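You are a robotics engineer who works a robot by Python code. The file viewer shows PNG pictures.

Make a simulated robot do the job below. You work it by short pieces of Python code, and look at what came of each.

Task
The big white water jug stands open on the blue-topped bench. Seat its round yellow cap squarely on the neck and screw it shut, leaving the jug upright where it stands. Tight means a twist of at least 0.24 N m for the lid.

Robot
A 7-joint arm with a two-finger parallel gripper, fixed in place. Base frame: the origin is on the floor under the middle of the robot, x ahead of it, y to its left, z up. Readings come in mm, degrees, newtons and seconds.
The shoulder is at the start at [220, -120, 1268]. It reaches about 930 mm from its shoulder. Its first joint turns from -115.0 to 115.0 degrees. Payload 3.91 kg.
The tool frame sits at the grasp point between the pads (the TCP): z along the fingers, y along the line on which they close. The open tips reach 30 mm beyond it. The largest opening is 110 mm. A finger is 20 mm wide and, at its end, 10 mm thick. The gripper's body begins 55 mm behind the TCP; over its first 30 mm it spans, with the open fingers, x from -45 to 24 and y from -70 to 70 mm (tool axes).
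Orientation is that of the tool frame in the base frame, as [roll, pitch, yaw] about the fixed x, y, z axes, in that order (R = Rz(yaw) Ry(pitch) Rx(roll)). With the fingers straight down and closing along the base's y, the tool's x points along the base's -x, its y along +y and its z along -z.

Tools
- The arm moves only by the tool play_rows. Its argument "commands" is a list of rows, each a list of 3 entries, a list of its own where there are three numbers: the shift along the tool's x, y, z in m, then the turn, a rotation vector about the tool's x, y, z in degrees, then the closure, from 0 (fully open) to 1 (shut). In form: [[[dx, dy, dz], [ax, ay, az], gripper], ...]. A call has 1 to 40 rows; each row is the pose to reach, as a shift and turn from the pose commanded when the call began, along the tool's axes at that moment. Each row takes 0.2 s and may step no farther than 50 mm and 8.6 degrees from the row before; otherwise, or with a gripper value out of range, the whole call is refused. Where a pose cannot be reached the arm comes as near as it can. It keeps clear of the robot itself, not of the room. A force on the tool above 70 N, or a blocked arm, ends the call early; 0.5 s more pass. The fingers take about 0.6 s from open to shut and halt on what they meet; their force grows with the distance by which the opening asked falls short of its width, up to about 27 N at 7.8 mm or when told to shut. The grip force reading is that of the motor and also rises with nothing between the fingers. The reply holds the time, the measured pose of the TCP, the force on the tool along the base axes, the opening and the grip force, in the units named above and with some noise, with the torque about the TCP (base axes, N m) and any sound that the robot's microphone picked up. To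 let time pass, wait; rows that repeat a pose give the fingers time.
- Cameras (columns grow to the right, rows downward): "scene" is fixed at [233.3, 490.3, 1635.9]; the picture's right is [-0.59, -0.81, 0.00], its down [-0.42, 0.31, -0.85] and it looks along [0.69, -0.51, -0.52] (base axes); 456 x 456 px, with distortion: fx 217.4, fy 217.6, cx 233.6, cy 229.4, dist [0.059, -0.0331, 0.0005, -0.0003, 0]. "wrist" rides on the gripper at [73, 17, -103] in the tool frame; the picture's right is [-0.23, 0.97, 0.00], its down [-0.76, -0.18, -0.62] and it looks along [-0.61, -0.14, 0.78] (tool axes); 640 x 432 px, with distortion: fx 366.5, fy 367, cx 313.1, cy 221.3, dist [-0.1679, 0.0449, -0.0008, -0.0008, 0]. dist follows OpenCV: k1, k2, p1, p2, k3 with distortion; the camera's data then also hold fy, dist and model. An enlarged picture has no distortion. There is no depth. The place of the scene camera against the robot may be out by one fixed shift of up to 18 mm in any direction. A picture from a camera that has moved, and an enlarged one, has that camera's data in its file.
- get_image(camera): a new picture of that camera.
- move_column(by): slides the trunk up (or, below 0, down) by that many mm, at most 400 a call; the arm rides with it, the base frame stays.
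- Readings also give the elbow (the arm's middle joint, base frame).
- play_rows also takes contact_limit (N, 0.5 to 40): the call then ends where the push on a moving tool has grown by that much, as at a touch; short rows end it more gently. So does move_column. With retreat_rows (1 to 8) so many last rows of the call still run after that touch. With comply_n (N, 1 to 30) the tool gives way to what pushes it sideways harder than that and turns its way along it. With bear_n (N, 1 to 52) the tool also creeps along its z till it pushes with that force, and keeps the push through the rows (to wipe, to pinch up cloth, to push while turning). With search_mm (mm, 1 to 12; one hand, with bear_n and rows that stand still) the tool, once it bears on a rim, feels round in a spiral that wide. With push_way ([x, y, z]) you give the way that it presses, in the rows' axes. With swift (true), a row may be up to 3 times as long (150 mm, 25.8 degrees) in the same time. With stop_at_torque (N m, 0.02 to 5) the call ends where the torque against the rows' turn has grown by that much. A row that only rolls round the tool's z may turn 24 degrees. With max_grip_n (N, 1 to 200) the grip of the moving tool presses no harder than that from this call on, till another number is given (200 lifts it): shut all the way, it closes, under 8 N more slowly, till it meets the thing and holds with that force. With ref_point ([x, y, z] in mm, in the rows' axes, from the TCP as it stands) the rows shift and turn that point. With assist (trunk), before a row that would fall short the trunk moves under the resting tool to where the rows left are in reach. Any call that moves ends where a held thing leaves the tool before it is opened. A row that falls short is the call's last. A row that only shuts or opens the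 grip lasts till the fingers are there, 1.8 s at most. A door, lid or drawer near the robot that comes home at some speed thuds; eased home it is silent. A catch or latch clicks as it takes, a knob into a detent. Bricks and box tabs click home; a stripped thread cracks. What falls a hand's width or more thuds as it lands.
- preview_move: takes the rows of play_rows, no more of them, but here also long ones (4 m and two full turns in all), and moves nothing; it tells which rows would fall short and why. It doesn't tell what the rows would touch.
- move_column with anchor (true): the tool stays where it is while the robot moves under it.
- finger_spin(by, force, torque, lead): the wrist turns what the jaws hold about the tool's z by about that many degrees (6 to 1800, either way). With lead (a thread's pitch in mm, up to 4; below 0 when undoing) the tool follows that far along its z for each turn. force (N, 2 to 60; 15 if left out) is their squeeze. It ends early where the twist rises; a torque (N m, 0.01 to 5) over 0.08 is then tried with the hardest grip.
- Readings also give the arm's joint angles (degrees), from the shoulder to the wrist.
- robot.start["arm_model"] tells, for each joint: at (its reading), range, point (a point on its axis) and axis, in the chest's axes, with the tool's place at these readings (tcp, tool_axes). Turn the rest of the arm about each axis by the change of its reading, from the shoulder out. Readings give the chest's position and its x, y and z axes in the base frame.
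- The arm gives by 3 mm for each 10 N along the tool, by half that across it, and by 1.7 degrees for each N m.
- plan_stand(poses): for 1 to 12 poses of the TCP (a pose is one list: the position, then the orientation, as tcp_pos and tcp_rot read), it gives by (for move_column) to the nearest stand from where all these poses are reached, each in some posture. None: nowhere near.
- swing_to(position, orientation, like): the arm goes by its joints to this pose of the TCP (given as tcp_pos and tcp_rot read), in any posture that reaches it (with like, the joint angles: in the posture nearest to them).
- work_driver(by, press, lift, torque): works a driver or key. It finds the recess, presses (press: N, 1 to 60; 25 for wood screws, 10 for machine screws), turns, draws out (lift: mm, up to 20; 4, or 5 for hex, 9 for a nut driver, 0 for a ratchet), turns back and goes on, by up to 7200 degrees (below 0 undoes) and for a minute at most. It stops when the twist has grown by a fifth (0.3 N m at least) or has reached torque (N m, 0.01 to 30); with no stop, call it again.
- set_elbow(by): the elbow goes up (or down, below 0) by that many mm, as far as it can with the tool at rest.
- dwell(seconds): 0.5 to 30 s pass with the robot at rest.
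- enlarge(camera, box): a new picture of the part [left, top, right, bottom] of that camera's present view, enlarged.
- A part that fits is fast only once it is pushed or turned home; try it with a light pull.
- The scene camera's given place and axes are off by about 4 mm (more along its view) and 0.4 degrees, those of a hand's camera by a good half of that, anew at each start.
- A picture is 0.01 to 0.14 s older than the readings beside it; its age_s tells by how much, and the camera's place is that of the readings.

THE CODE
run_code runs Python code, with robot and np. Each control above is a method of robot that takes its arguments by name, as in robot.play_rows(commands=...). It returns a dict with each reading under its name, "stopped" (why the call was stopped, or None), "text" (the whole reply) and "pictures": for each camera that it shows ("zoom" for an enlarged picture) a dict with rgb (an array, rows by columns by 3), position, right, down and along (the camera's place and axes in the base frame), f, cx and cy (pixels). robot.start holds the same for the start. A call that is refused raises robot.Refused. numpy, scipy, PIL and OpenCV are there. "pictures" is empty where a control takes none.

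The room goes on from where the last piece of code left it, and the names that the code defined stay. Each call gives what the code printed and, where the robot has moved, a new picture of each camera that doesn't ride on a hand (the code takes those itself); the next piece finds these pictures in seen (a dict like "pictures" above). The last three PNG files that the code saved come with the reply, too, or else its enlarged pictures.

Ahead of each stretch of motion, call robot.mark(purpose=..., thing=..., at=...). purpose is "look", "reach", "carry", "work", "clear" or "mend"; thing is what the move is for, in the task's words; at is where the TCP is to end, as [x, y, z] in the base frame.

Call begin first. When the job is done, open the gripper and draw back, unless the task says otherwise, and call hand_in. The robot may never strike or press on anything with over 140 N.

Request:
begin()

```text
The code runs in /workdir/runs/start0.
time_s: 0.0
tcp_pos: [529.3, -100.8, 1346.3]
tcp_rot: [-179.9, -0.1, -180.0]
wrist_force: [0.0, -1.0, -0.1]
moment: [0.01, -0.03, 0.02]
width: 110.3
grip_force: 0.0
joint angles: [-9.7, -8.2, -5.4, 121.5, -0.8, 66.6, 4.7]
elbow: [206.0, -127.1, 1648.1]
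trunk travel left (down, up): [-843.0, 147.0]
chest position: [220.3, -1.0, 1266.4]
chest axes: [[1.0, 0.0004, -0.0006], [-0.0004, 1.0, 0.0005], [0.0006, -0.0005, 1.0]]
at 0 s; pictures: scene
```

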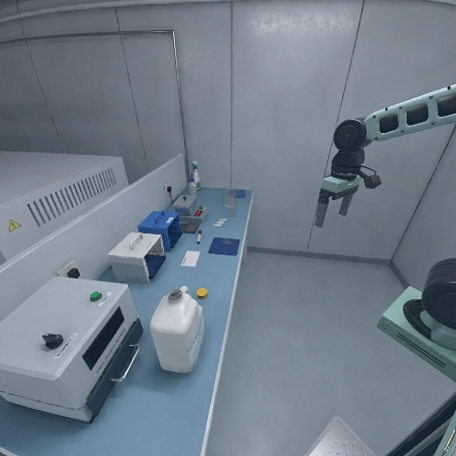

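```python
from PIL import Image
import cv2, json
print(robot.start.keys())
print(robot.start['arm_model'])
def save(p,name): Image.fromarray(p['rgb']).save(name)
def info(p): return {k:v for k,v in p.items() if k!='rgb'}
r=robot.enlarge(camera='scene',box=[135,270,235,380]); z1=r['pictures']['zoom']; print(info(z1), z1['rgb'].shape); save(z1,'z1.png')
r=robot.get_image(camera='wrist'); w0=r['pictures']['wrist']; print(info(w0)); save(w0,'w0.png')
r=robot.enlarge(camera='scene',box=[160,272,220,317]); z2=r['pictures']['zoom']; print(info(z2), z2['rgb'].shape); save(z2,'z2.png')
```

```text
dict_keys(['stopped', 'text', 'time_s', 'tcp_pos', 'tcp_rot', 'wrist_force', 'moment', 'width', 'grip_force', 'joint angles', 'elbow', 'trunk travel left (down, up)', 'chest position', 'chest axes', 'pictures', 'arm_model'])
{'at': [-9.74, -8.22, -5.36, 121.54, -0.83, 66.64, 4.74], 'range': [[-112.0, 112.0], [-18.0, 155.0], [-147.0, 147.0], [2.0, 147.0], [-164.0, 164.0], [-115.0, 115.0], [-172.0, 172.0]], 'point': [[-0.7, -119.4, -99.6], [-0.8, -119.4, 0.4], [-17.0, -122.1, 113.7], [-17.3, -125.6, 383.5], [96.9, -116.6, 375.5], [307.5, -99.1, 284.5], [307.5, -99.1, 214.5]], 'axis': [[0.0006, -0.0005, -1.0], [-0.1692, 0.9856, -0.0006], [-0.1415, -0.0237, 0.9897], [-0.0775, 0.9969, 0.0128], [0.9151, 0.0762, -0.3959], [-0.0831, 0.9965, -0.0004], [0.0007, -0.0004, -1.0]], 'slides': [False, False, False, False, False, False, False], 'tcp': [307.6, -99.2, 79.5], 'tool_axes': [[-1.0, -0.0004, -0.0007], [-0.0004, 1.0, -0.0004], [0.0007, -0.0004, -1.0]]}
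{'position': array([ 233.3,  490.3, 1635.9]), 'right': array([-0.5921, -0.8059,  0.    ]), 'down': array([-0.4188,  0.3077, -0.8544]), 'along': array([ 0.6885, -0.5059, -0.5197]), 'f': 923.9, 'cx': 431.9, 'cy': -170.2, 'age_s': 0.042} (456, 456, 3)
{'position': array([ 457.3,  -83.2, 1450.1]), 'right': array([0.226 , 0.9741, 0.0013]), 'down': array([ 0.7615, -0.1774,  0.6233]), 'along': array([ 0.6075, -0.1399, -0.782 ]), 'f': 366.5, 'cx': 313.1, 'cy': 221.3, 'fy': 367.0, 'dist': array([-0.1679,  0.0449, -0.0008, -0.0008,  0.    ]), 'model': 'radial', 'age_s': 0.029}
{'position': array([ 233.3,  490.3, 1635.9]), 'right': array([-0.5921, -0.8059,  0.    ]), 'down': array([-0.4188,  0.3077, -0.8544]), 'along': array([ 0.6885, -0.5059, -0.5197]), 'f': 1667.3, 'cx': 559.5, 'cy': -266.1, 'age_s': 0.042} (456, 456, 3)
at 0 s; pictures: z1.png, w0.png, z2.png
```

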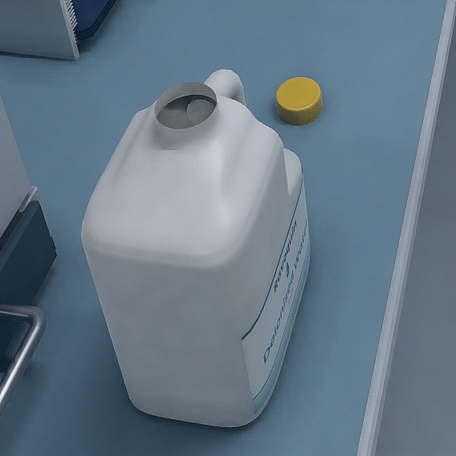

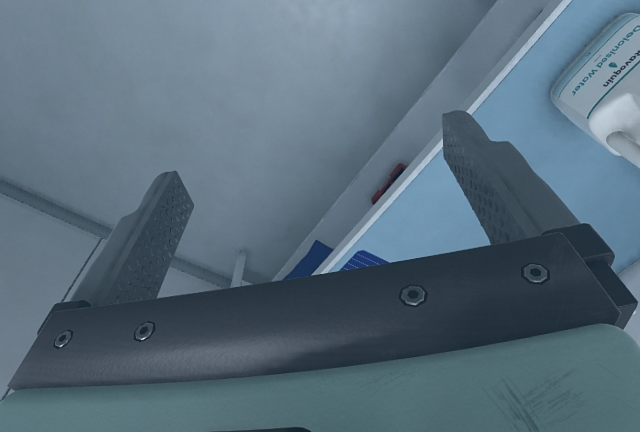

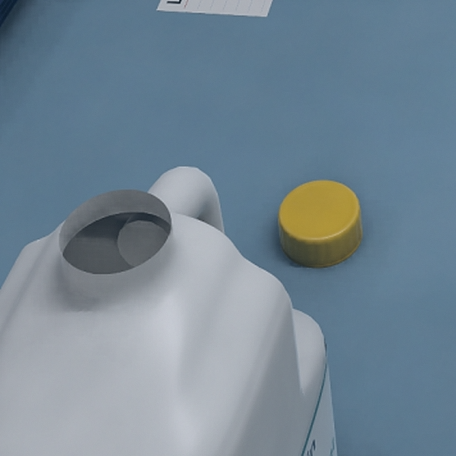

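```python
r=robot.enlarge(camera='wrist',box=[440,0,640,200]); wz=r['pictures']['zoom']; print(info(wz), wz['rgb'].shape); save(wz,'wz.png')
r=robot.enlarge(camera='wrist',box=[270,150,470,290]); wz2=r['pictures']['zoom']; print(info(wz2), wz2['rgb'].shape); save(wz2,'wz2.png')
r=robot.enlarge(camera='scene',box=[150,200,290,340]); z3=r['pictures']['zoom']; print(info(z3), z3['rgb'].shape); save(z3,'z3.png')
```

```text
{'position': array([ 457.3,  -83.2, 1450.1]), 'right': array([0.226 , 0.9741, 0.0013]), 'down': array([ 0.7615, -0.1774,  0.6233]), 'along': array([ 0.6075, -0.1399, -0.782 ]), 'f': 666.9, 'cx': -71.5, 'cy': 474.6, 'age_s': 0.029} (435, 640, 3)
{'position': array([ 457.3,  -83.2, 1450.1]), 'right': array([0.226 , 0.9741, 0.0013]), 'down': array([ 0.7615, -0.1774,  0.6233]), 'along': array([ 0.6075, -0.1399, -0.782 ]), 'f': 1098.1, 'cx': 140.5, 'cy': 221.3, 'age_s': 0.029} (435, 640, 3)
{'position': array([ 233.3,  490.3, 1635.9]), 'right': array([-0.5921, -0.8059,  0.    ]), 'down': array([-0.4188,  0.3077, -0.8544]), 'along': array([ 0.6885, -0.5059, -0.5197]), 'f': 713.0, 'cx': 271.7, 'cy': 97.2, 'age_s': 0.042} (456, 456, 3)
at 0 s; pictures: wz.png, wz2.png, z3.png
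```

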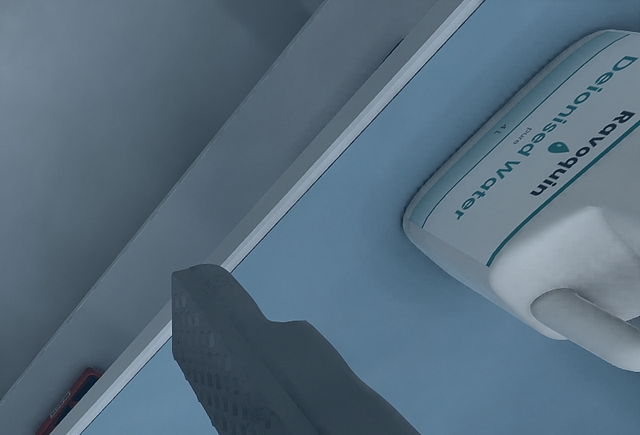

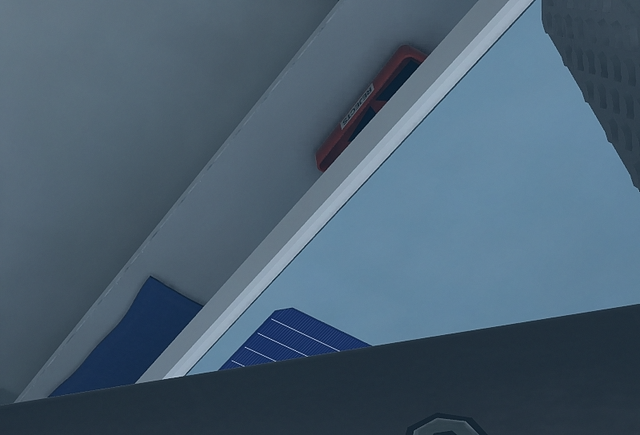

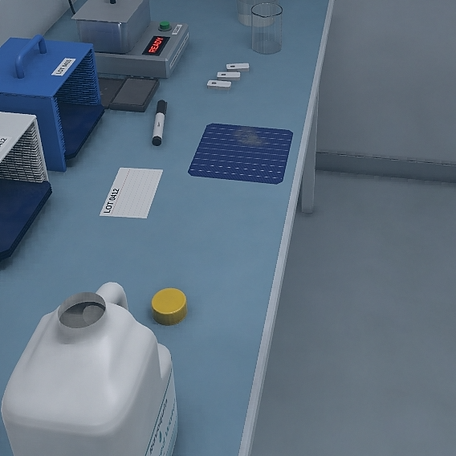

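```python
def ray(p,u,v):
    if 'dist' in p:
        K=np.array([[p['f'],0,p['cx']],[0,p.get('fy',p['f']),p['cy']],[0,0,1]])
        x,y=cv2.undistortPointsIter(np.array([[[u,v]]],float),K,np.array(p['dist'],float),None,None,(3,100,1e-9))[0,0]
    else:
        x,y=(u-p['cx'])/p['f'],(v-p['cy'])/p['f']
    d=p['along']+x*p['right']+y*p['down']
    return np.array(p['position'],float),d/np.linalg.norm(d)
def tri(*rs):
    A=np.zeros((3,3));b=np.zeros(3)
    for o,d in rs:
        M=np.eye(3)-np.outer(d,d);A+=M;b+=M@o
    X=np.linalg.solve(A,b)
    return X,[round(float(np.linalg.norm(np.cross(X-o,d))),1) for o,d in rs]
def atz(p,u,v,z):
    o,d=ray(p,u,v);return o+d*(z-o[2])/d[2]
def proj(p,X):
    X=np.atleast_2d(X)-p['position']
    x=X@p['right']/(X@p['along']);y=X@p['down']/(X@p['along'])
    if 'dist' in p:
        k1,k2,p1,p2,k3=p['dist'];r2=x*x+y*y;s=1+k1*r2+k2*r2**2+k3*r2**3
        x,y=x*s+2*p1*x*y+p2*(r2+2*x*x),y*s+p1*(r2+2*y*y)+2*p2*x*y
    return np.c_[p['f']*x+p['cx'],p.get('fy',p['f'])*y+p['cy']]
np.set_printoptions(precision=2,suppress=True)
print(tri(ray(z3,283,180),ray(wz2,277,310)))
print(tri(ray(z3,277,183),ray(wz2,291,307)))
print('label drop',tri(ray(z1,288,270),ray(wz,558,148)))
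print('label line end',tri(ray(z1,301.5,180),ray(wz,488,265)))
for z in (850,870,890,900,920):
    print(z,'cap top',atz(z2,319.5,209,z+20),'edge',atz(z3,240,450,z),atz(z3,328,10,z),atz(wz2,187,375,z),atz(wz,485,0,z))
```

```text
(array([1015.44, -109.61,  866.3 ]), [1.3, 1.3])
(array([1019.05,  -99.37,  862.02]), [1.4, 1.4])
label drop (array([664.2 , 316.94, 948.62]), [0.1, 0.1])
label line end (array([723.83, 272.87, 971.35]), [6.0, 6.0])
850 cap top [890.04 187.   870.  ] edge [656.57 225.28 850.  ] [1544.94 -658.94  850.  ] [1082.41 -189.87  850.  ] [581.86 308.47 850.  ]
870 cap top [872.89 194.92 890.  ] edge [645.8  232.02 870.  ] [1511.56 -629.69  870.  ] [1061.58 -186.31  870.  ] [577.71 295.42 870.  ]
890 cap top [855.74 202.84 910.  ] edge [635.03 238.77 890.  ] [1478.18 -600.45  890.  ] [1040.74 -182.76  890.  ] [573.56 282.36 890.  ]
900 cap top [847.17 206.8  920.  ] edge [629.64 242.14 900.  ] [1461.49 -585.83  900.  ] [1030.33 -180.98  900.  ] [571.48 275.84 900.  ]
920 cap top [830.02 214.72 940.  ] edge [618.87 248.89 920.  ] [1428.11 -556.58  920.  ] [1009.49 -177.42  920.  ] [567.33 262.78 920.  ]
at 0 s; pictures: none, as the robot has not moved
```

```python
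r=robot.enlarge(camera='scene',box=[185,276,219,310]); zc=r['pictures']['zoom']; print(info(zc)); save(zc,'zc.png')
r=robot.enlarge(camera='scene',box=[158,278,194,314]); zn=r['pictures']['zoom']; print(info(zn)); save(zn,'zn.png')
for z in (1080,1100,1120,1140,1160):
    print(z,atz(z2,116,232,z),np.linalg.norm(atz(z2,59,240,z)-atz(z2,172,223,z)))
for x,y in ((878,192),(870,190),(860,185)):
    print(robot.plan_stand(poses=[[x,y,895,180,0,180]])['text'])
print(robot.plan_stand(poses=[[680,380,1150,180,0,180]])['text'])
```

```text
{'position': array([ 233.3,  490.3, 1635.9]), 'right': array([-0.59, -0.81,  0.  ]), 'down': array([-0.42,  0.31, -0.85]), 'along': array([ 0.69, -0.51, -0.52]), 'f': 2789.8, 'cx': 631.2, 'cy': -581.3, 'age_s': 0.042}
{'position': array([ 233.3,  490.3, 1635.9]), 'right': array([-0.59, -0.81,  0.  ]), 'down': array([-0.42,  0.31, -0.85]), 'along': array([ 0.69, -0.51, -0.52]), 'f': 2782.0, 'cx': 958.0, 'cy': -614.9, 'age_s': 0.042}
1080 [ 750.42  347.11 1080.  ] 47.437263714456904
1100 [ 731.81  352.27 1100.  ] 45.73058036441353
1120 [ 713.21  357.42 1120.  ] 44.0238970143701
1140 [ 694.6   362.57 1140.  ] 42.31721366432672
1160 [ 676.    367.72 1160.  ] 40.610530314283295
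by: None
by: None
by: None
by: 0.0
at 0 s; pictures: scene, zc.png, zn.png
```

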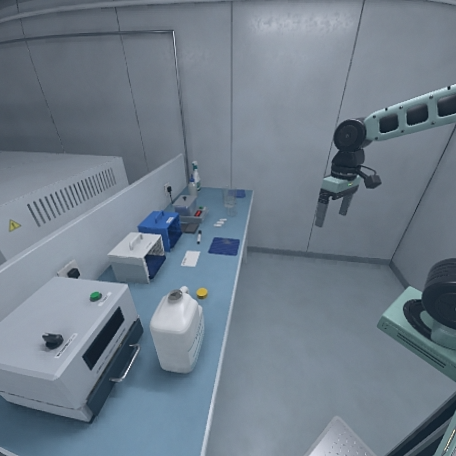

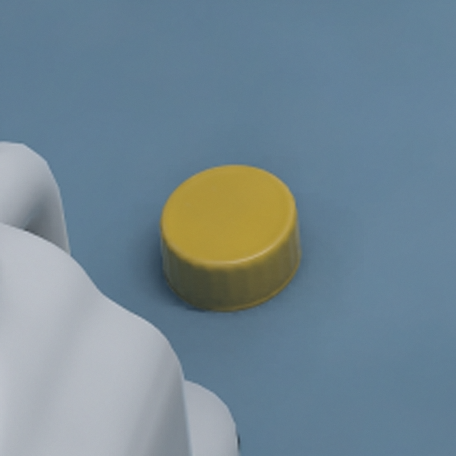

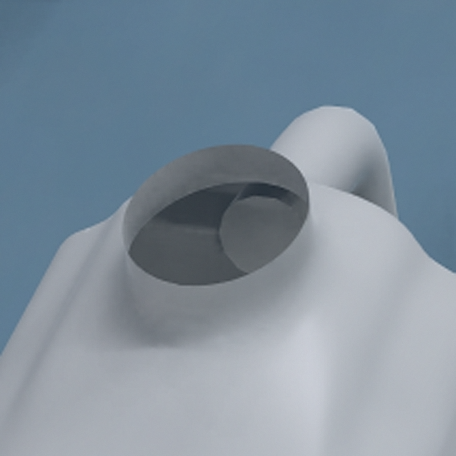

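```python
from scipy.spatial.transform import Rotation as Rot
from scipy.optimize import least_squares
def ymask(p):
    a=p['rgb'].astype(float); return ((a[...,0]+a[...,1])/2-a[...,2])
def ycontour(p,th=5):
    m=(cv2.GaussianBlur(ymask(p),(0,0),1)>th).astype(np.uint8)
    cs,_=cv2.findContours(m,cv2.RETR_EXTERNAL,cv2.CHAIN_APPROX_NONE)
    return max(cs,key=cv2.contourArea)[:,0,:].astype(float)
TH=np.linspace(0,2*np.pi,180,endpoint=False)
def circ(c,r): return np.array(c)+r*np.c_[np.cos(TH),np.sin(TH),0*TH]
def cyl_res(p,pts,x,y,z0,r,h):
    P=np.vstack([proj(p,circ([x,y,z0],r)),proj(p,circ([x,y,z0+h-2],r)),proj(p,circ([x,y,z0+h],r-2))]).astype(np.float32)
    H=cv2.convexHull(P)
    return np.array([cv2.pointPolygonTest(H,(float(a),float(b)),True) for a,b in pts])
cc=ycontour(zc)[::3]
s=least_squares(lambda q:cyl_res(zc,cc,q[0],q[1],864,q[2],q[3]),[878,192,24,24],diff_step=1e-3,x_scale=1);print(s.x,np.std(s.fun))
npts=[(122.5,228),(128,203),(150,176),(185,154),(235,144),(272,150),(300,172),(310,200),(303,227),(280,254),(248,275),(195,286),(155,278),(129,254)]
for z in (1100,1120,1140):
    P=np.array([atz(zn,u,v,z) for u,v in npts])
    f=least_squares(lambda q:np.hypot(P[:,0]-q[0],P[:,1]-q[1])-q[2],[P[:,0].mean(),P[:,1].mean(),20]);print(z,f.x,np.std(f.fun))
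def Rtool(az,tilt):
    # tool y horizontal, fingers lean outward along azimuth az by tilt
    return Rot.from_euler('z',az,degrees=True)*Rot.from_euler('y',-tilt,degrees=True)*Rot.from_euler('xyz',[180,0,180],degrees=True)
def rpy(R): return [float(a) for a in R.as_euler('xyz',degrees=True)]
for t in (4,6,8,10,12,15,20,25):
    print(t,Rtool(25,t).as_matrix()[:,2],robot.plan_stand(poses=[[876,193,897]+rpy(Rtool(25,t))])['text'],robot.plan_stand(poses=[[890,200,897]+rpy(Rtool(25,t))])['text'])
```

```text
[876.18 193.91  23.44  24.38] 0.8169571385241681
1100 [733.09 352.17  22.81] 0.15548856294988853
1120 [714.44 357.32  21.96] 0.14968566826991447
1140 [695.78 362.48  21.11] 0.1438827735899592
4 [ 0.06  0.03 -1.  ] by: None by: None
6 [ 0.09  0.04 -0.99] by: None by: None
8 [ 0.13  0.06 -0.99] by: None by: None
10 [ 0.16  0.07 -0.98] by: None by: None
12 [ 0.19  0.09 -0.98] by: -200.0 by: None
15 [ 0.23  0.11 -0.97] by: -100.0 by: None
20 [ 0.31  0.14 -0.94] by: -100.0 by: -100.0
25 [ 0.38  0.18 -0.91] by: -100.0 by: -100.0
at 0 s; pictures: scene
```

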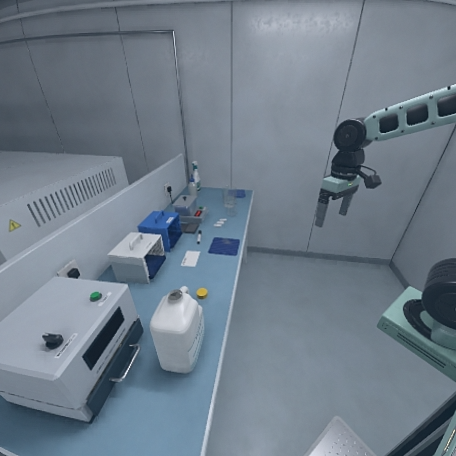

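```python
for uv in [(131,403),(145,414),(190,422),(235,427),(255,420),(268,402),(310,275)]: print('z1',uv,atz(z1,*uv,870))
for uv in [(403,222),(415,195),(500,110),(590,35),(615,30),(420,250)]: print('wz',uv,atz(wz,*uv,872))
for p in ([733,352,1115],[714,357,1135],[705,360,1145],[696,362,1155]):
    print(p,[robot.plan_stand(poses=[p+rpy(Rtool(44,t))])['by'] for t in (0,2,4,8)])
AM=robot.start['arm_model']
def fk(q,chest):
    R=np.eye(3);t=np.zeros(3);pts=[]
    for i in range(7):
        a=np.array(AM['axis'][i]);a/=np.linalg.norm(a);p=np.array(AM['point'][i])
        pts.append(R@p+t+chest)
        Ri=Rot.from_rotvec(a*np.radians(q[i]-AM['at'][i])).as_matrix()
        t=R@(p-Ri@p)+t;R=R@Ri
    return R@np.array(AM['tcp'])+t+chest,R@np.array(AM['tool_axes']).T,np.array(pts)
P0=np.array(robot.start['tcp_pos']);R0=Rot.from_euler('xyz',robot.start['tcp_rot'],degrees=True)
def row(Pc,Rc,P,R,g): return [[float(a) for a in Rc.inv().apply(np.array(P)-Pc)/1000],[float(a) for a in (Rc.inv()*R).as_rotvec(degrees=True)],float(g)]
for P,R in (([876,193,1060],Rtool(25,0)),([876,193,1060],Rtool(25,5)),([876,193,1060],Rtool(25,10)),([876,193,1060],Rtool(25,15)),([876,193,897],Rtool(25,20)),([714,357,1063],Rtool(44,0)),([733,352,1063],Rtool(44,0))):
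    print(P,robot.preview_move(commands=[row(P0,R0,P,R,0)])['text'])
```

```text
z1 (131, 403) [686.74 451.98 870.  ]
z1 (145, 414) [672.3  446.17 870.  ]
z1 (190, 422) [645.96 420.22 870.  ]
z1 (235, 427) [621.96 393.66 870.  ]
z1 (255, 420) [617.39 378.86 870.  ]
z1 (268, 402) [623.36 364.43 870.  ]
z1 (310, 275) [697.75 283.66 870.  ]
wz (403, 222) [730.03 269.38 872.  ]
wz (415, 195) [708.59 274.56 872.  ]
wz (500, 110) [655.65 324.92 872.  ]
wz (590, 35) [617.26 374.42 872.  ]
wz (615, 30) [617.98 390.95 872.  ]
wz (420, 250) [759.26 288.85 872.  ]
[733, 352, 1115] [None, None, 0.0, 0.0]
[714, 357, 1135] [100.0, 0.0, 0.0, 0.0]
[705, 360, 1145] [0.0, 0.0, 0.0, 0.0]
[696, 362, 1155] [100.0, 100.0, 100.0, 100.0]
[876, 193, 1060] every row is in reach
[876, 193, 1060] every row is in reach
[876, 193, 1060] every row is in reach
[876, 193, 1060] every row is in reach
[876, 193, 897] every row is in reach
[714, 357, 1063] every row is in reach
[733, 352, 1063] every row is in reach
at 0 s; pictures: scene
```

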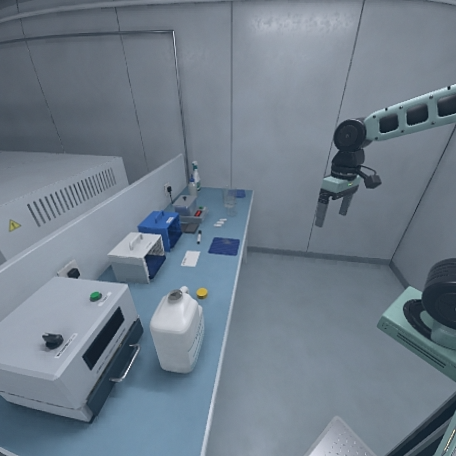

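```python
class S: pass
st=S(); st.P=P0.copy(); st.R=R0; st.g=0.0
def brief(r):
    print({k:r.get(k) for k in ('stopped','time_s','tcp_pos','tcp_rot','wrist_force','moment','width','grip_force','joint angles','elbow','chest position')})
def ease(n):
    t=np.arange(1,n+1)/n; return 0.5*(t*t*(3-2*t))+0.5*(1-np.cos(np.pi*t))/2
def line_rows(P,R,g,vmax=45,wmax=8,nmin=3):
    P=np.array(P,float); d=np.linalg.norm(P-st.P); rv=(st.R.inv()*R).as_rotvec(); a=np.degrees(np.linalg.norm(rv))
    n=int(max(nmin,np.ceil(1.55*d/vmax),np.ceil(1.55*a/wmax)))
    return [row(st.P,st.R,st.P+s*(P-st.P),st.R*Rot.from_rotvec(rv*s),st.g+(g-st.g)*s) for s in ease(n)]
def go(P,R,g,vmax=45,wmax=8,nmin=3,**kw):
    rows=line_rows(P,R,g,vmax,wmax,nmin)
    r=robot.play_rows(commands=rows,**kw)
    if r['stopped']: st.P=np.array(r['tcp_pos']); st.R=Rot.from_euler('xyz',r['tcp_rot'],degrees=True)
    else: st.P=np.array(P,float); st.R=R
    st.g=g; print(r['text']); return r
Ph=[853,183,1062]; Rg=Rtool(25.5,5)
pv=robot.preview_move(commands=line_rows(Ph,Rg,0.33))['text']; print(pv)
if pv.startswith('every row'):
    robot.mark(purpose='reach',thing='yellow cap',at=Ph)
    r=go(Ph,Rg,0.33)
    r1=robot.get_image(camera='wrist'); w1=r1['pictures']['wrist']; save(w1,'w1.png'); print(proj(w1,[876,194,888]))
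```

```text
every row is in reach
time_s: 4.8
tcp_pos: [854.2, 184.8, 1062.5]
tcp_rot: [179.7, 4.9, -154.7]
wrist_force: [-0.4, 0.1, 0.8]
moment: [-0.02, 0.0, -0.03]
width: 75.0
grip_force: 0.1
joint angles: [-23.9, 66.3, 4.6, 50.5, -4.7, 58.4, 2.5]
elbow: [551.9, 28.9, 1384.7]
joints allow a turn about the tool's z of: [190.0, -190.0]
trunk travel left (down, up): [-843.0, 147.0]
chest position: [222.1, -0.5, 1267.1]
chest axes: [[1.0, 0.0, -0.0013], [0.0, 1.0, 0.0001], [0.0013, -0.0001, 1.0]]
[[312.92  79.22]]
at 5 s; pictures: scene, w1.png
```

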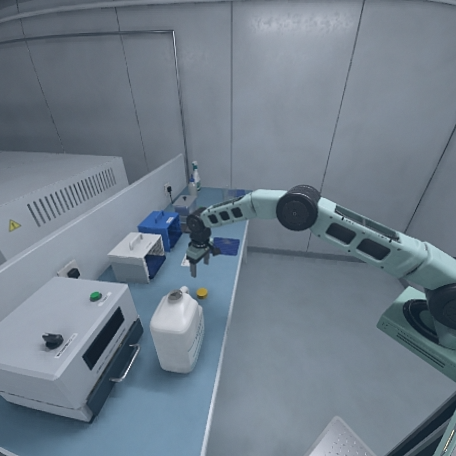

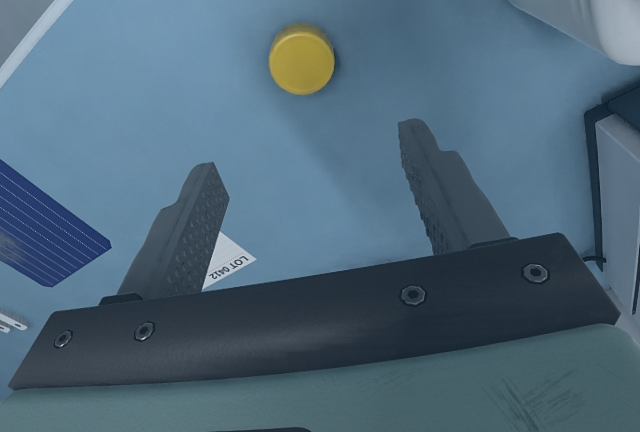

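```python
wc=robot.enlarge(camera='wrist',box=[240,10,365,110])['pictures']['zoom']; save(wc,'wc.png')
ws=robot.enlarge(camera='wrist',box=[0,150,280,320])['pictures']['zoom']; save(ws,'ws.png')
zs=robot.enlarge(camera='scene',box=[172,228,246,302])['pictures']['zoom']; save(zs,'zs.png')
c2=ycontour(wc)[::4]
for z0 in (854,859,864,869,874):
    s=least_squares(lambda q:cyl_res(wc,c2,q[0],q[1],z0,q[2],q[3]),[870,182,24,24],diff_step=1e-3)
    s1=least_squares(lambda q:cyl_res(zc,cc,q[0],q[1],z0,q[2],q[3]),[878,192,24,24],diff_step=1e-3)
    print(z0,s.x,np.std(s.fun),s1.x)
print(info(wc))
```

```text
854 [869.67 183.7   24.86  26.77] 2.5736749499473675 [884.51 190.07  23.74  24.67]
859 [868.08 183.39  24.46  26.36] 2.5736787535713797 [880.34 191.99  23.59  24.53]
864 [866.49 183.08  24.05  25.95] 2.5736760394130394 [876.18 193.91  23.44  24.38]
869 [864.9  182.76  23.65  25.55] 2.5736791999436734 [872.01 195.83  23.29  24.23]
874 [863.3  182.45  23.24  25.14] 2.5736788885477337 [867.85 197.75  23.14  24.09]
{'position': array([ 772.3,  164.5, 1159.8]), 'right': array([-0.21,  0.98,  0.03]), 'down': array([0.72, 0.14, 0.68]), 'along': array([ 0.67,  0.16, -0.73]), 'f': 1426.4, 'cx': 363.7, 'cy': 874.1, 'age_s': 0.048}
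at 5 s; pictures: wc.png, ws.png, zs.png
```

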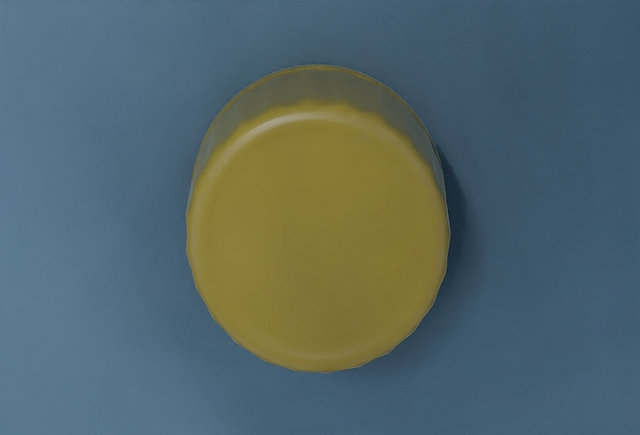

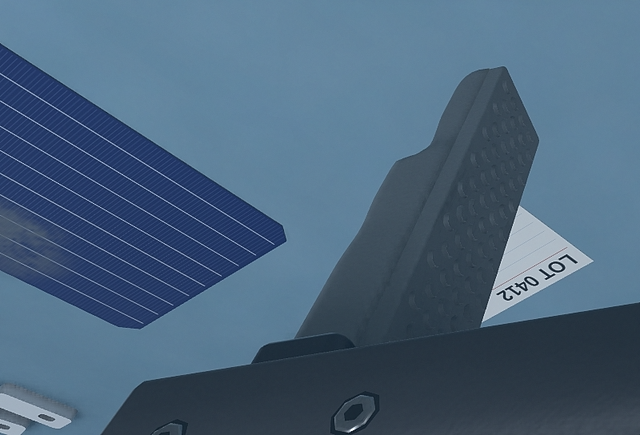

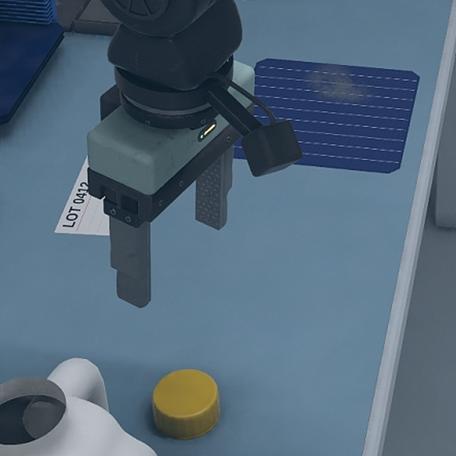

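```python
zf=robot.enlarge(camera='scene',box=[183,250,215,282])['pictures']['zoom']; 
Pm=np.array(r1['tcp_pos']) if 'tcp_pos' in r1 else np.array(r['tcp_pos']); Rm=Rot.from_euler('xyz',r['tcp_rot'],degrees=True)
tips=[Pm+Rm.apply([x,y,30]) for y in (47.5,37.5,-37.5,-47.5) for x in (-10,10)]
print(proj(zf,np.array(tips)))
im=zf['rgb'].copy()
for u,v in proj(zf,np.array(tips)): cv2.circle(im,(int(u),int(v)),2,(255,0,0),-1)
Image.fromarray(im).resize((912,912),Image.LANCZOS).save('zf.png')
we=robot.enlarge(camera='wrist',box=[0,0,150,110])['pictures']['zoom']; save(we,'we.png')
c2=cv2.convexHull(ycontour(wc,0).astype(np.float32))[:,0,:]
for z0 in (859,864,869,874):
    s=least_squares(lambda q:cyl_res(wc,c2,q[0],q[1],z0,q[2],q[3]),[866,182,24,24],diff_step=1e-3);print(z0,s.x,np.std(s.fun))
```

```text
[[169.75 338.66]
 [222.61 364.3 ]
 [189.29 319.16]
 [241.85 344.42]
 [325.71 183.05]
 [376.1  205.69]
 [342.65 166.14]
 [392.76 188.47]]
859 [868.55 183.76  25.21  23.57] 0.46038402229516256
864 [866.95 183.44  24.79  23.22] 0.4603848788364366
869 [865.35 183.12  24.37  22.86] 0.46038487030505615
874 [863.75 182.8   23.95  22.5 ] 0.4603846014842921
at 5 s; pictures: zf.png, we.png
```

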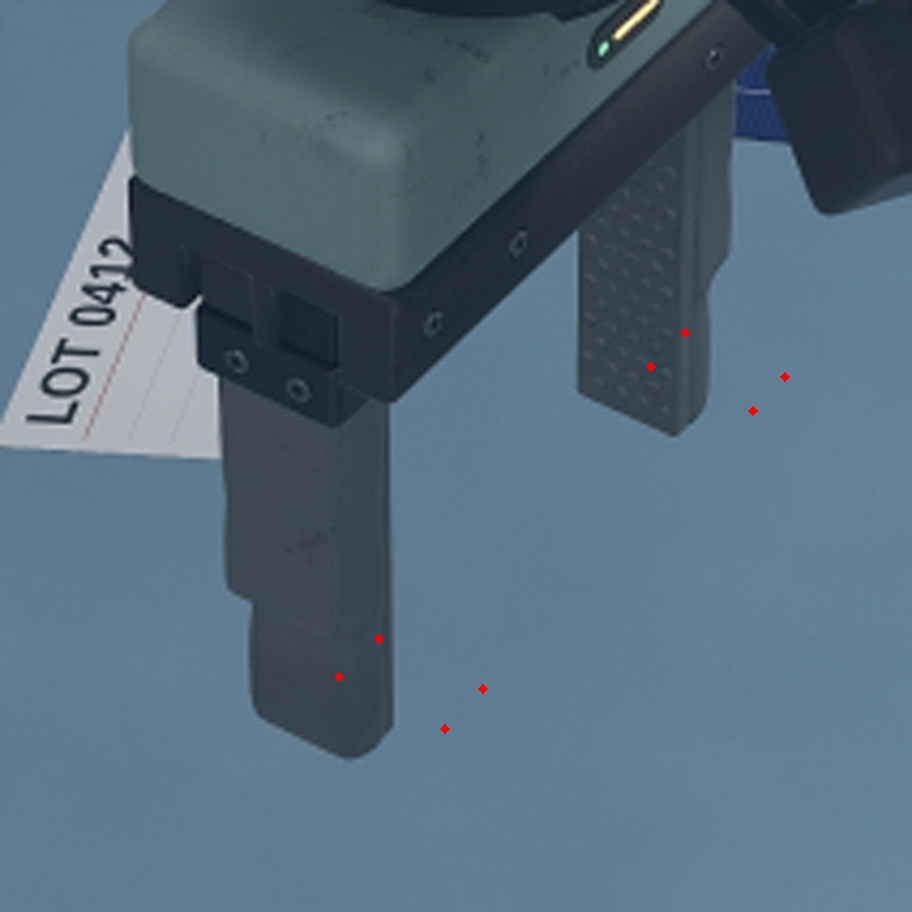

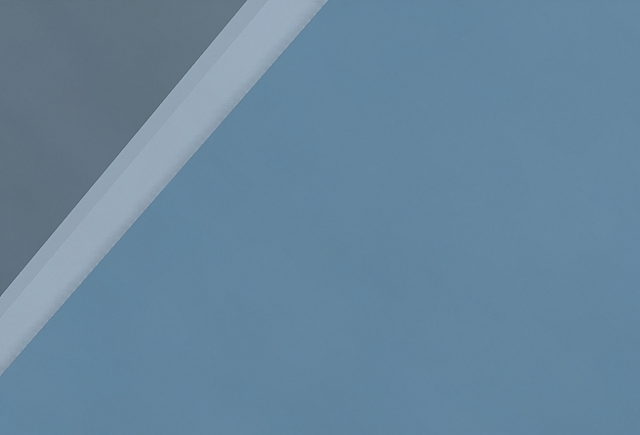

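```python
def adj(p,q):
    # q: shift (camera axes, mm) and turn (camera axes, deg)
    M=np.c_[p['right'],p['down'],p['along']]; o=dict(p)
    o['position']=p['position']+M@q[:3]; M2=M@Rot.from_rotvec(q[3:6],degrees=True).as_matrix()
    o['right'],o['down'],o['along']=M2.T; return o
def dist_ray(p,u,v,X):
    o,d=ray(p,u,v); return np.cross(X-o,d)
def res(q):
    qs,qw,zb,ea,eb=q[:6],q[6:12],q[12],q[13],q[14]
    Sx=lambda p:adj(p,qs); W=lambda p:adj(p,qw)
    e=[]
    e+=list(dist_ray(Sx(zf),578/2,393/2,Pm+Rm.apply([-10,-37.5,30]))/1.2)
    e+=list(dist_ray(Sx(zf),676/2,438/2,Pm+Rm.apply([10,-37.5,30]))/1.2)
    e+=list(dist_ray(Sx(zf),393/2,727/2,Pm+Rm.apply([10,37.5,30]))/1.2)
    e+=list(dist_ray(W(ws),505,66,Pm+Rm.apply([10,-37.5,30]))/0.7)
    e+=list(dist_ray(W(ws),540,140,Pm+Rm.apply([-10,-37.5,30]))/0.7)
    for a,b,sg in (((zs,55,233),(ws,594,261),1.5),((z3,188.5,172),(ws,286,240),2),((z3,191.5,176),(ws,282,226),2),((z3,207,126),(ws,140,329),3),((zs,402,168),(wz2,277,310),2),((zs,390,173),(wz2,291,307),2)):
        e+=list((atz(Sx(a[0]),a[1],a[2],zb)-atz(W(b[0]),b[1],b[2],zb))[:2]/sg)
    e+=list((atz(Sx(zc),229.5,215,zb+23)-atz(W(wc),319,238,zb+23))[:2]/1)
    for p,u,v in ((W(we),327,0),(W(we),0,376),(W(wz2),187,375),(W(wz),485,0),(W(wz),80,435),(Sx(z3),239.5,450),(Sx(zs),367,450),(Sx(zs),449,40)):
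        X=atz(p,u,v,zb); e.append(((X[0]-800)*np.cos(np.radians(ea))+(X[1]-75)*np.sin(np.radians(ea))-eb)/1.5)
    e+=list(qs[:3]/10)+list(qs[3:]/0.3)+list(qw[:3]/1.5)+list(qw[3:]/0.2)
    return np.array(e)
sol=least_squares(res,[0]*12+[864,45,0]); print(sol.x,np.abs(sol.fun).max()); print(np.sqrt(np.diag(np.linalg.inv(sol.jac.T@sol.jac))))
qs,qw,zb=sol.x[:6],sol.x[6:12],sol.x[12]
s=least_squares(lambda q:cyl_res(adj(wc,qw),c2,q[0],q[1],zb,q[2],q[3]),[866,182,24,24],diff_step=1e-3);print(s.x)
s1=least_squares(lambda q:cyl_res(adj(zc,qs),cc,q[0],q[1],zb,q[2],q[3]),[866,182,24,24],diff_step=1e-3);print(s1.x)
print(sol.fun)
```

```text
[  8.18  -1.68  23.98  -0.04   0.05  -0.26   2.89   0.65   0.79   0.11
  -0.1   -0.11 881.64  45.07  -7.95] 2.3976868795734285
[3.31 3.42 5.08 0.19 0.19 0.19 0.71 0.64 1.33 0.13 0.16 0.13 2.01 0.2
 1.  ]
[861.27 184.57  23.3   21.89]
[861.94 184.83  22.54  23.48]
[-0.19  0.43 -0.44 -0.01 -0.06  0.03  0.22  0.17  0.14 -0.35 -0.61 -0.16
 -0.36  0.24 -0.33  0.02  0.1   0.86 -0.41  0.28  0.47  0.09  0.45 -0.38
 -0.59  0.21  0.85  0.68  0.92  0.23  0.56  0.73  0.2   0.31  0.05 -1.23
 -0.86  0.82 -0.17  2.4  -0.14  0.17 -0.88  1.93  0.43  0.53  0.53 -0.5
 -0.55]
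at 5 s; pictures: none, as the robot has not moved
```

```python
robot.mark(purpose='reach',thing='yellow cap',at=[854,184,952])
r=robot.move_column(by=-110); print(r['text']); st.P=st.P+[0,0,-110]
r2=robot.get_image(camera='wrist'); w2=r2['pictures']['wrist']; save(w2,'w2.png')
u,v=proj(w2,[861,184,895])[0]; print(u,v)
wc2=robot.enlarge(camera='wrist',box=[int(u-105),max(0,int(v-75)),int(u+105),int(v+75)])['pictures']['zoom']; save(wc2,'wc2.png')
c3=cv2.convexHull(ycontour(wc2,0).astype(np.float32))[:,0,:]
for Q in (qw,qw*0):
    s=least_squares(lambda q:np.r_[cyl_res(adj(wc,Q),c2,*q),cyl_res(adj(wc2,Q),c3,*q)],[861,184,880,23.3,22],diff_step=3e-4);print(s.x,np.std(s.fun))
```

```text
time_s: 6.9
tcp_pos: [853.8, 186.2, 953.9]
tcp_rot: [179.7, 4.9, -154.7]
wrist_force: [-0.4, 0.8, 0.9]
moment: [-0.01, -0.01, -0.01]
width: 75.0
grip_force: 0.0
joint angles: [-24.1, 66.1, 4.0, 50.7, -4.1, 58.3, 2.3]
elbow: [550.9, 30.2, 1276.9]
trunk travel left (down, up): [-733.0, 257.0]
chest position: [221.7, 0.0, 1157.5]
chest axes: [[1.0, 0.0, -0.0012], [0.0, 1.0, 0.0001], [0.0012, -0.0001, 1.0]]
305.8027697840853 137.79545784498998
[860.56 183.94 884.69  23.1   20.97] 2.09541418301739
[860.81 181.56 884.01  23.18  21.19] 2.5983357829152265
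at 7 s; pictures: scene, w2.png, wc2.png
```

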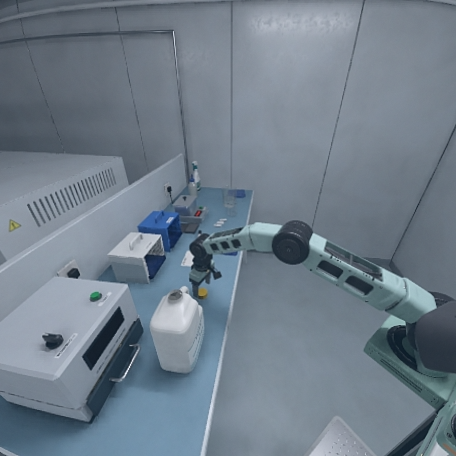

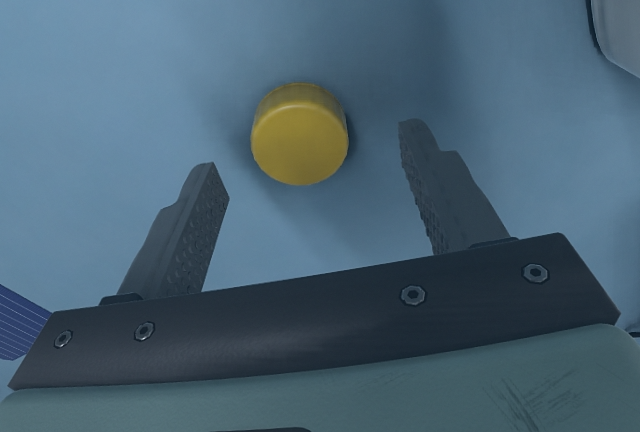

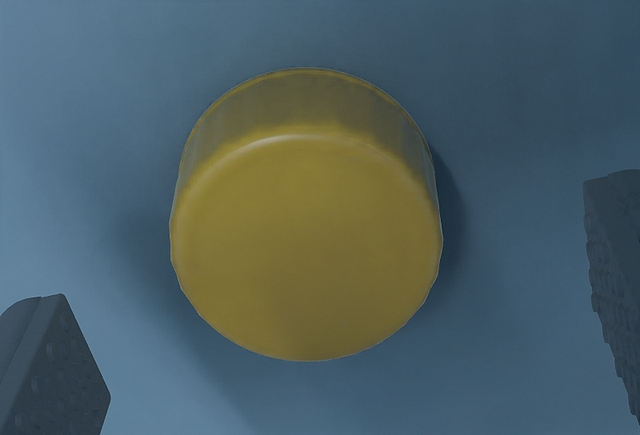

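```python
print([k for k in r2.keys()])
def tool_of(p):
    # tool pose implied by the nominal wrist camera data
    Mc=np.c_[w0['right'],w0['down'],w0['along']]; Mt=R0.as_matrix().T@Mc; ot=R0.inv().apply(w0['position']-P0)
    M=np.c_[p['right'],p['down'],p['along']]; R=Rot.from_matrix(M@Mt.T); return p['position']-R.apply(ot),R
wt=robot.enlarge(camera='wrist',box=[170,70,450,230])['pictures']['zoom']
Pt,Rt=tool_of(wt); print(Pt,rpy(Rt), R0.inv().apply(w0['position']-P0))
im=cv2.resize(wt['rgb'],None,fx=2,fy=2,interpolation=cv2.INTER_CUBIC); im=np.clip(im*1.5,0,255).astype(np.uint8)
T=np.array([Pt+Rt.apply([x,y,30]) for y in (37.5,-37.5) for x in (-10,10)])
for Q,col in ((qw,(255,0,0)),(qw*0,(0,255,0))):
    for u,v in proj(adj(wt,Q),T): cv2.circle(im,(int(2*u+.5),int(2*v+.5)),3,col,-1)
Image.fromarray(im).save('wt.png')
for z0 in (880,882,884):
    s=least_squares(lambda q:cyl_res(adj(wc2,qw),c3,q[0],q[1],z0,q[2],q[3]),[861,184,23,22],diff_step=3e-4);print(z0,s.x,np.std(s.fun))
print(robot.preview_move(commands=line_rows([861,183,916],Rtool(25.5,0),0.36,vmax=12))['text'])
```

```text
['stopped', 'text', 'taken', 'pictures']
[851.84 183.22 953.94] [179.95395394037382, 4.768804154242564, -154.7244764704574] [  72.18   17.42 -103.7 ]
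880 [862.82 183.82  23.37  22.43] 0.6852456907678561
882 [861.76 183.63  23.1   22.19] 0.6852453598667296
884 [860.69 183.44  22.83  21.95] 0.6852432625945669
every row is in reach
at 7 s; pictures: scene, wt.png
```

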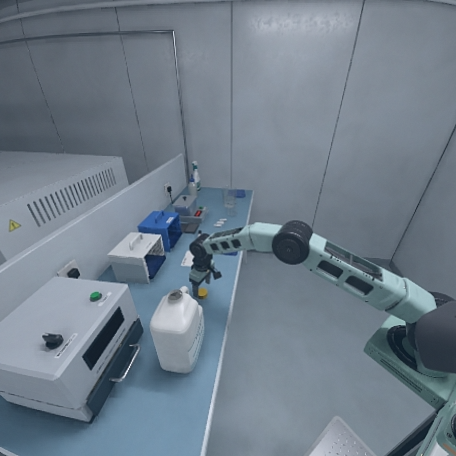

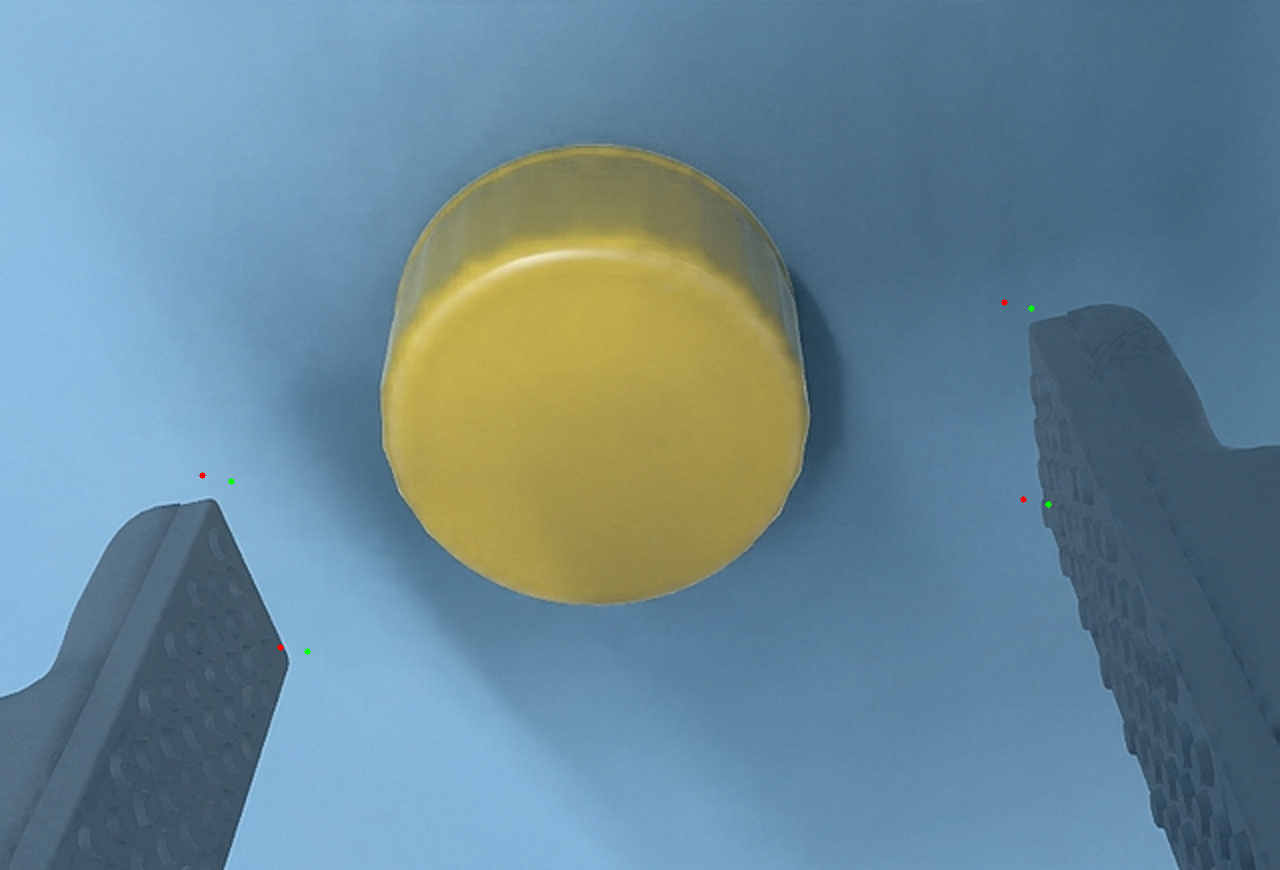

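```python
for i in range(4):
    p=robot.get_image(camera='wrist'); print(p['pictures']['wrist']['position'],p['taken'])
print(w2['position'],wc2['position'],wt['position'],w1['position'])
Mt=Rot.from_euler('xyz',[180,0,180],degrees=True).as_matrix().T@np.c_[w0['right'],w0['down'],w0['along']]
print(np.round(Mt.T,4).tolist())
al=np.array([-0.607,-0.1405,0.782]); al/=np.linalg.norm(al); ri=np.array([al[1],-al[0],0]); ri/=np.linalg.norm(ri); dn=np.cross(al,ri)
def intool(p):
    o=dict(p); o['position']=np.array([73.,17,-103]); o['right'],o['down'],o['along']=ri,dn,al; return o
obs=[((10,-37.5,30),(215/2,497/2)),((-10,-37.5,30),(290/2,661/2)),((10,37.5,30),(1029/2,323/2))]
f=least_squares(lambda q:np.r_[np.concatenate([dist_ray(adj(intool(wt),q),*uv,np.array(X)) for X,uv in obs])/0.5,q[:3]/1.5,q[3:]/0.2],np.zeros(6)); qt=f.x; print(qt,f.fun)
for Q in (qt,qt*0):
  for z0 in (880,882,884):
    def world(p,P,R):
        o=adj(intool(p),Q)
        o['position']=P+R.apply(o['position'])
        for k in ('right','down','along'): o[k]=R.apply(o[k])
        return o
    s=least_squares(lambda q:cyl_res(world(wc2,st.P,st.R),c3,q[0],q[1],z0,q[2],q[3]),[861,184,23,22],diff_step=3e-4)
    s1=least_squares(lambda q:cyl_res(world(wc,st.P+[0,0,110],st.R),c2,q[0],q[1],z0,q[2],q[3]),[861,184,23,22],diff_step=3e-4);print(z0,s.x,s1.x)
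```

```text
[ 771.6  164.5 1051.3] 
[ 771.6  164.5 1051.3] 
[ 771.6  164.5 1051.3] 
[ 771.6  164.5 1051.3] 
[ 771.6  164.5 1051.3] [ 771.6  164.5 1051.3] [ 771.6  164.5 1051.3] [ 772.3  164.5 1159.8]
[[-0.226, 0.9741, -0.0013], [-0.7615, -0.1774, -0.6233], [-0.6075, -0.1399, 0.782]]
[ 1.7  -0.34  1.49 -0.01  0.11 -0.03] [ 0.49 -0.47  0.03  0.38  0.84  0.59 -0.65 -0.32 -0.26  1.13 -0.23  0.99
 -0.04  0.54 -0.15]
880 [861.7  181.64  22.83  22.03] [862.13 182.28  23.26  21.72]
882 [860.63 181.44  22.56  21.79] [861.49 182.15  23.09  21.58]
884 [859.56 181.24  22.29  21.55] [860.84 182.03  22.92  21.44]
880 [862.04 179.6   23.01  22.17] [862.21 180.07  23.37  21.79]
882 [860.97 179.4   22.74  21.93] [861.56 179.95  23.2   21.65]
884 [859.9  179.21  22.46  21.69] [860.91 179.83  23.03  21.51]
at 7 s; pictures: none, as the robot has not moved
```

```python
Pg=[861.3,182,916]
robot.mark(purpose='reach',thing='yellow cap',at=Pg)
r=go(Pg,Rtool(25.5,0),0.42,vmax=10,contact_limit=10)
if not r['stopped']:
    r=robot.play_rows(commands=[[[0,0,0],[0,0,0],1.0]]); st.g=1.0; print(r['text'])
w3=robot.get_image(camera='wrist')['pictures']['wrist']; save(w3,'w3.png')
wc3=robot.enlarge(camera='wrist',box=[190,90,440,280])['pictures']['zoom']; save(wc3,'wc3.png')
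zg=robot.enlarge(camera='scene',box=[185,272,219,306])['pictures']['zoom']; save(zg,'zg.png')
```

```text
time_s: 9.1
tcp_pos: [861.1, 182.6, 916.7]
tcp_rot: [-180.0, 0.2, -154.6]
wrist_force: [0.9, 0.2, 0.2]
moment: [0.03, 0.01, 0.01]
width: 63.1
grip_force: 0.0
joint angles: [-24.3, 75.4, 3.8, 37.0, -4.1, 67.3, 1.4]
elbow: [565.4, 35.9, 1217.5]
joints allow a turn about the tool's z of: [180.0, -180.0]
trunk travel left (down, up): [-733.0, 257.0]
chest position: [221.8, 0.0, 1157.5]
chest axes: [[1.0, 0.0, -0.0013], [0.0, 1.0, 0.0001], [0.0013, -0.0001, 1.0]]
time_s: 10.3
tcp_pos: [861.0, 183.1, 916.7]
tcp_rot: [179.9, 0.1, -154.6]
wrist_force: [0.6, -1.2, 0.1]
mean force: [-0.1, 0.14, -0.1]
moment: [0.02, -0.01, -0.01]
width: 46.7
grip_force: 26.8
joint angles: [-24.3, 75.6, 3.9, 36.7, -4.1, 67.6, 1.4]
elbow: [565.9, 39.3, 1215.3]
joints allow a turn about the tool's z of: [180.0, -180.0]
trunk travel left (down, up): [-733.0, 257.0]
chest position: [221.8, 0.0, 1157.5]
chest axes: [[1.0, 0.0, -0.0013], [0.0, 1.0, 0.0], [0.0013, 0.0, 1.0]]
at 10 s; pictures: scene, w3.png, wc3.png, zg.png
```

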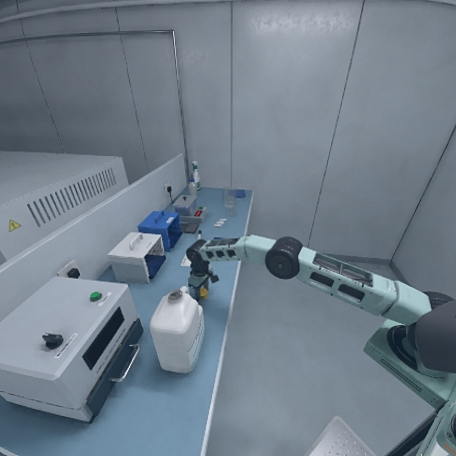

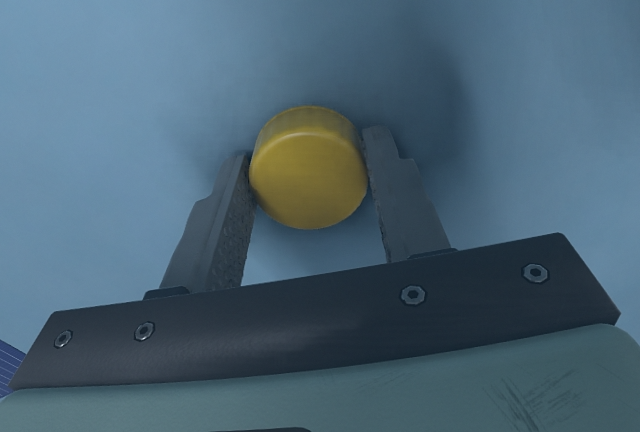

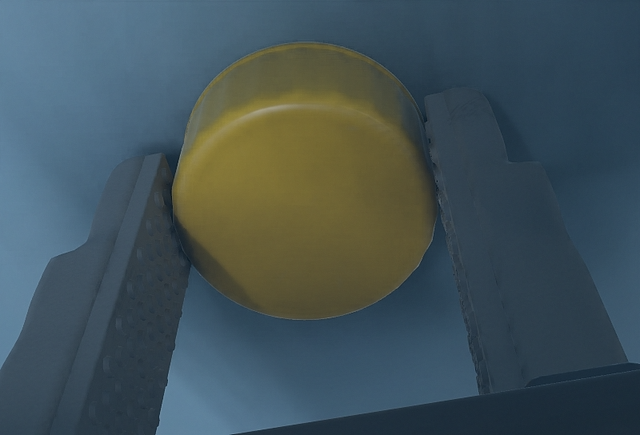

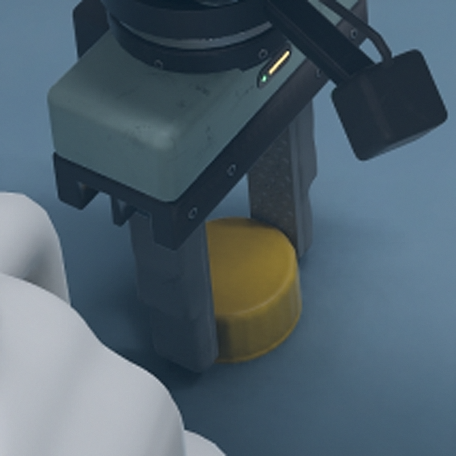

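```python
Q=qt
c4=cv2.convexHull(ycontour(wc3,0).astype(np.float32))[:,0,:]
Rz0=Rtool(0,0)
for rr in (23,23.4,24):
    s=least_squares(lambda q:cyl_res(world(wc3,np.array([100.,100,100]),Rz0),c4,q[0],q[1],q[2],rr,q[3]),[100,100,65,22],diff_step=1e-3); print(rr,s.x-[100,100,100,0],np.std(s.fun))
Sx=lambda p:adj(p,qs)
print(proj(Sx(zg),np.array([st.P+st.R.apply(a) for a in ([10,23.4,30],[10,33.4,30],[-10,33.4,30],[10,-23.4,30])])))
print(proj(Sx(zg),circ([861.3,182,880],23.4))[:,1].max())
u_=np.array([1,1,0])/2**.5; v_=np.array([-1,1,0])/2**.5
for uv in [(131,403),(145,414),(190,422),(235,427),(255,420),(268,402),(310,275)]:
    X=atz(Sx(z1),*uv,886); print('z1',uv,X,X@u_,X@v_)
for z in (1110,1120,1130,1140,1150,1160):
    P=np.array([atz(Sx(zn),u,v,z) for u,v in npts])
    f=least_squares(lambda q:np.hypot(P[:,0]-q[0],P[:,1]-q[1])-q[2],[P[:,0].mean(),P[:,1].mean(),20]);H=atz(Sx(zn),335,112,z);print(z,f.x,f.x[:2]@u_[:2],f.x[:2]@v_[:2],'handle',H,H@u_)
```

```text
23 [  2.1   -0.33 -39.85  23.7 ] 1.2251068378920147
23.4 [  3.39  -0.66 -42.32  24.08] 1.2251006621598897
24 [  5.32  -1.15 -46.01  24.64] 1.2251001361392402
[[224.4  355.55]
 [206.8  376.53]
 [157.8  353.75]
 [303.16 261.68]]
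363.28195829283095
z1 (131, 403) [680.08 432.58 886.  ] 786.7703328187296 -175.01070563915016
z1 (145, 414) [666.22 426.96 886.  ] 772.9950538422206 -169.18473443901516
z1 (190, 422) [640.98 401.91 886.  ] 737.4339654799289 -169.04774373721435
z1 (235, 427) [617.97 376.27 886.  ] 703.038769238928 -170.90895429283225
z1 (255, 420) [613.62 361.99 886.  ] 689.8645491394694 -177.92855486088922
z1 (268, 402) [619.41 348.1  886.  ] 684.13136289475 -191.84787060285558
z1 (310, 275) [691.23 270.37 886.  ] 679.956479281528 -297.5955781409772
1110 [723.4  337.82  21.85] 750.399238899447 -272.6454386502872 handle [ 736.53  300.81 1110.  ] 733.5064051524395
1120 [714.12 340.41  21.42] 745.6680715309549 -264.25452403154407 handle [ 726.99  304.11 1120.  ] 729.1033358980994
1130 [704.84 343.    21.  ] 740.93690416252 -255.86360941275882 handle [ 717.46  307.42 1130.  ] 724.7002666437593
1140 [695.57 345.59  20.57] 736.2057367940218 -247.47269479404247 handle [ 707.93  310.73 1140.  ] 720.2971973894194
1150 [686.29 348.17  20.15] 731.4745694255886 -239.08178017526814 handle [ 698.39  314.03 1150.  ] 715.8941281350791
1160 [677.01 350.76  19.72] 726.7434020571044 -230.6908655565324 handle [ 688.86  317.34 1160.  ] 711.4910588807392
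at 10 s; pictures: none, as the robot has not moved
```

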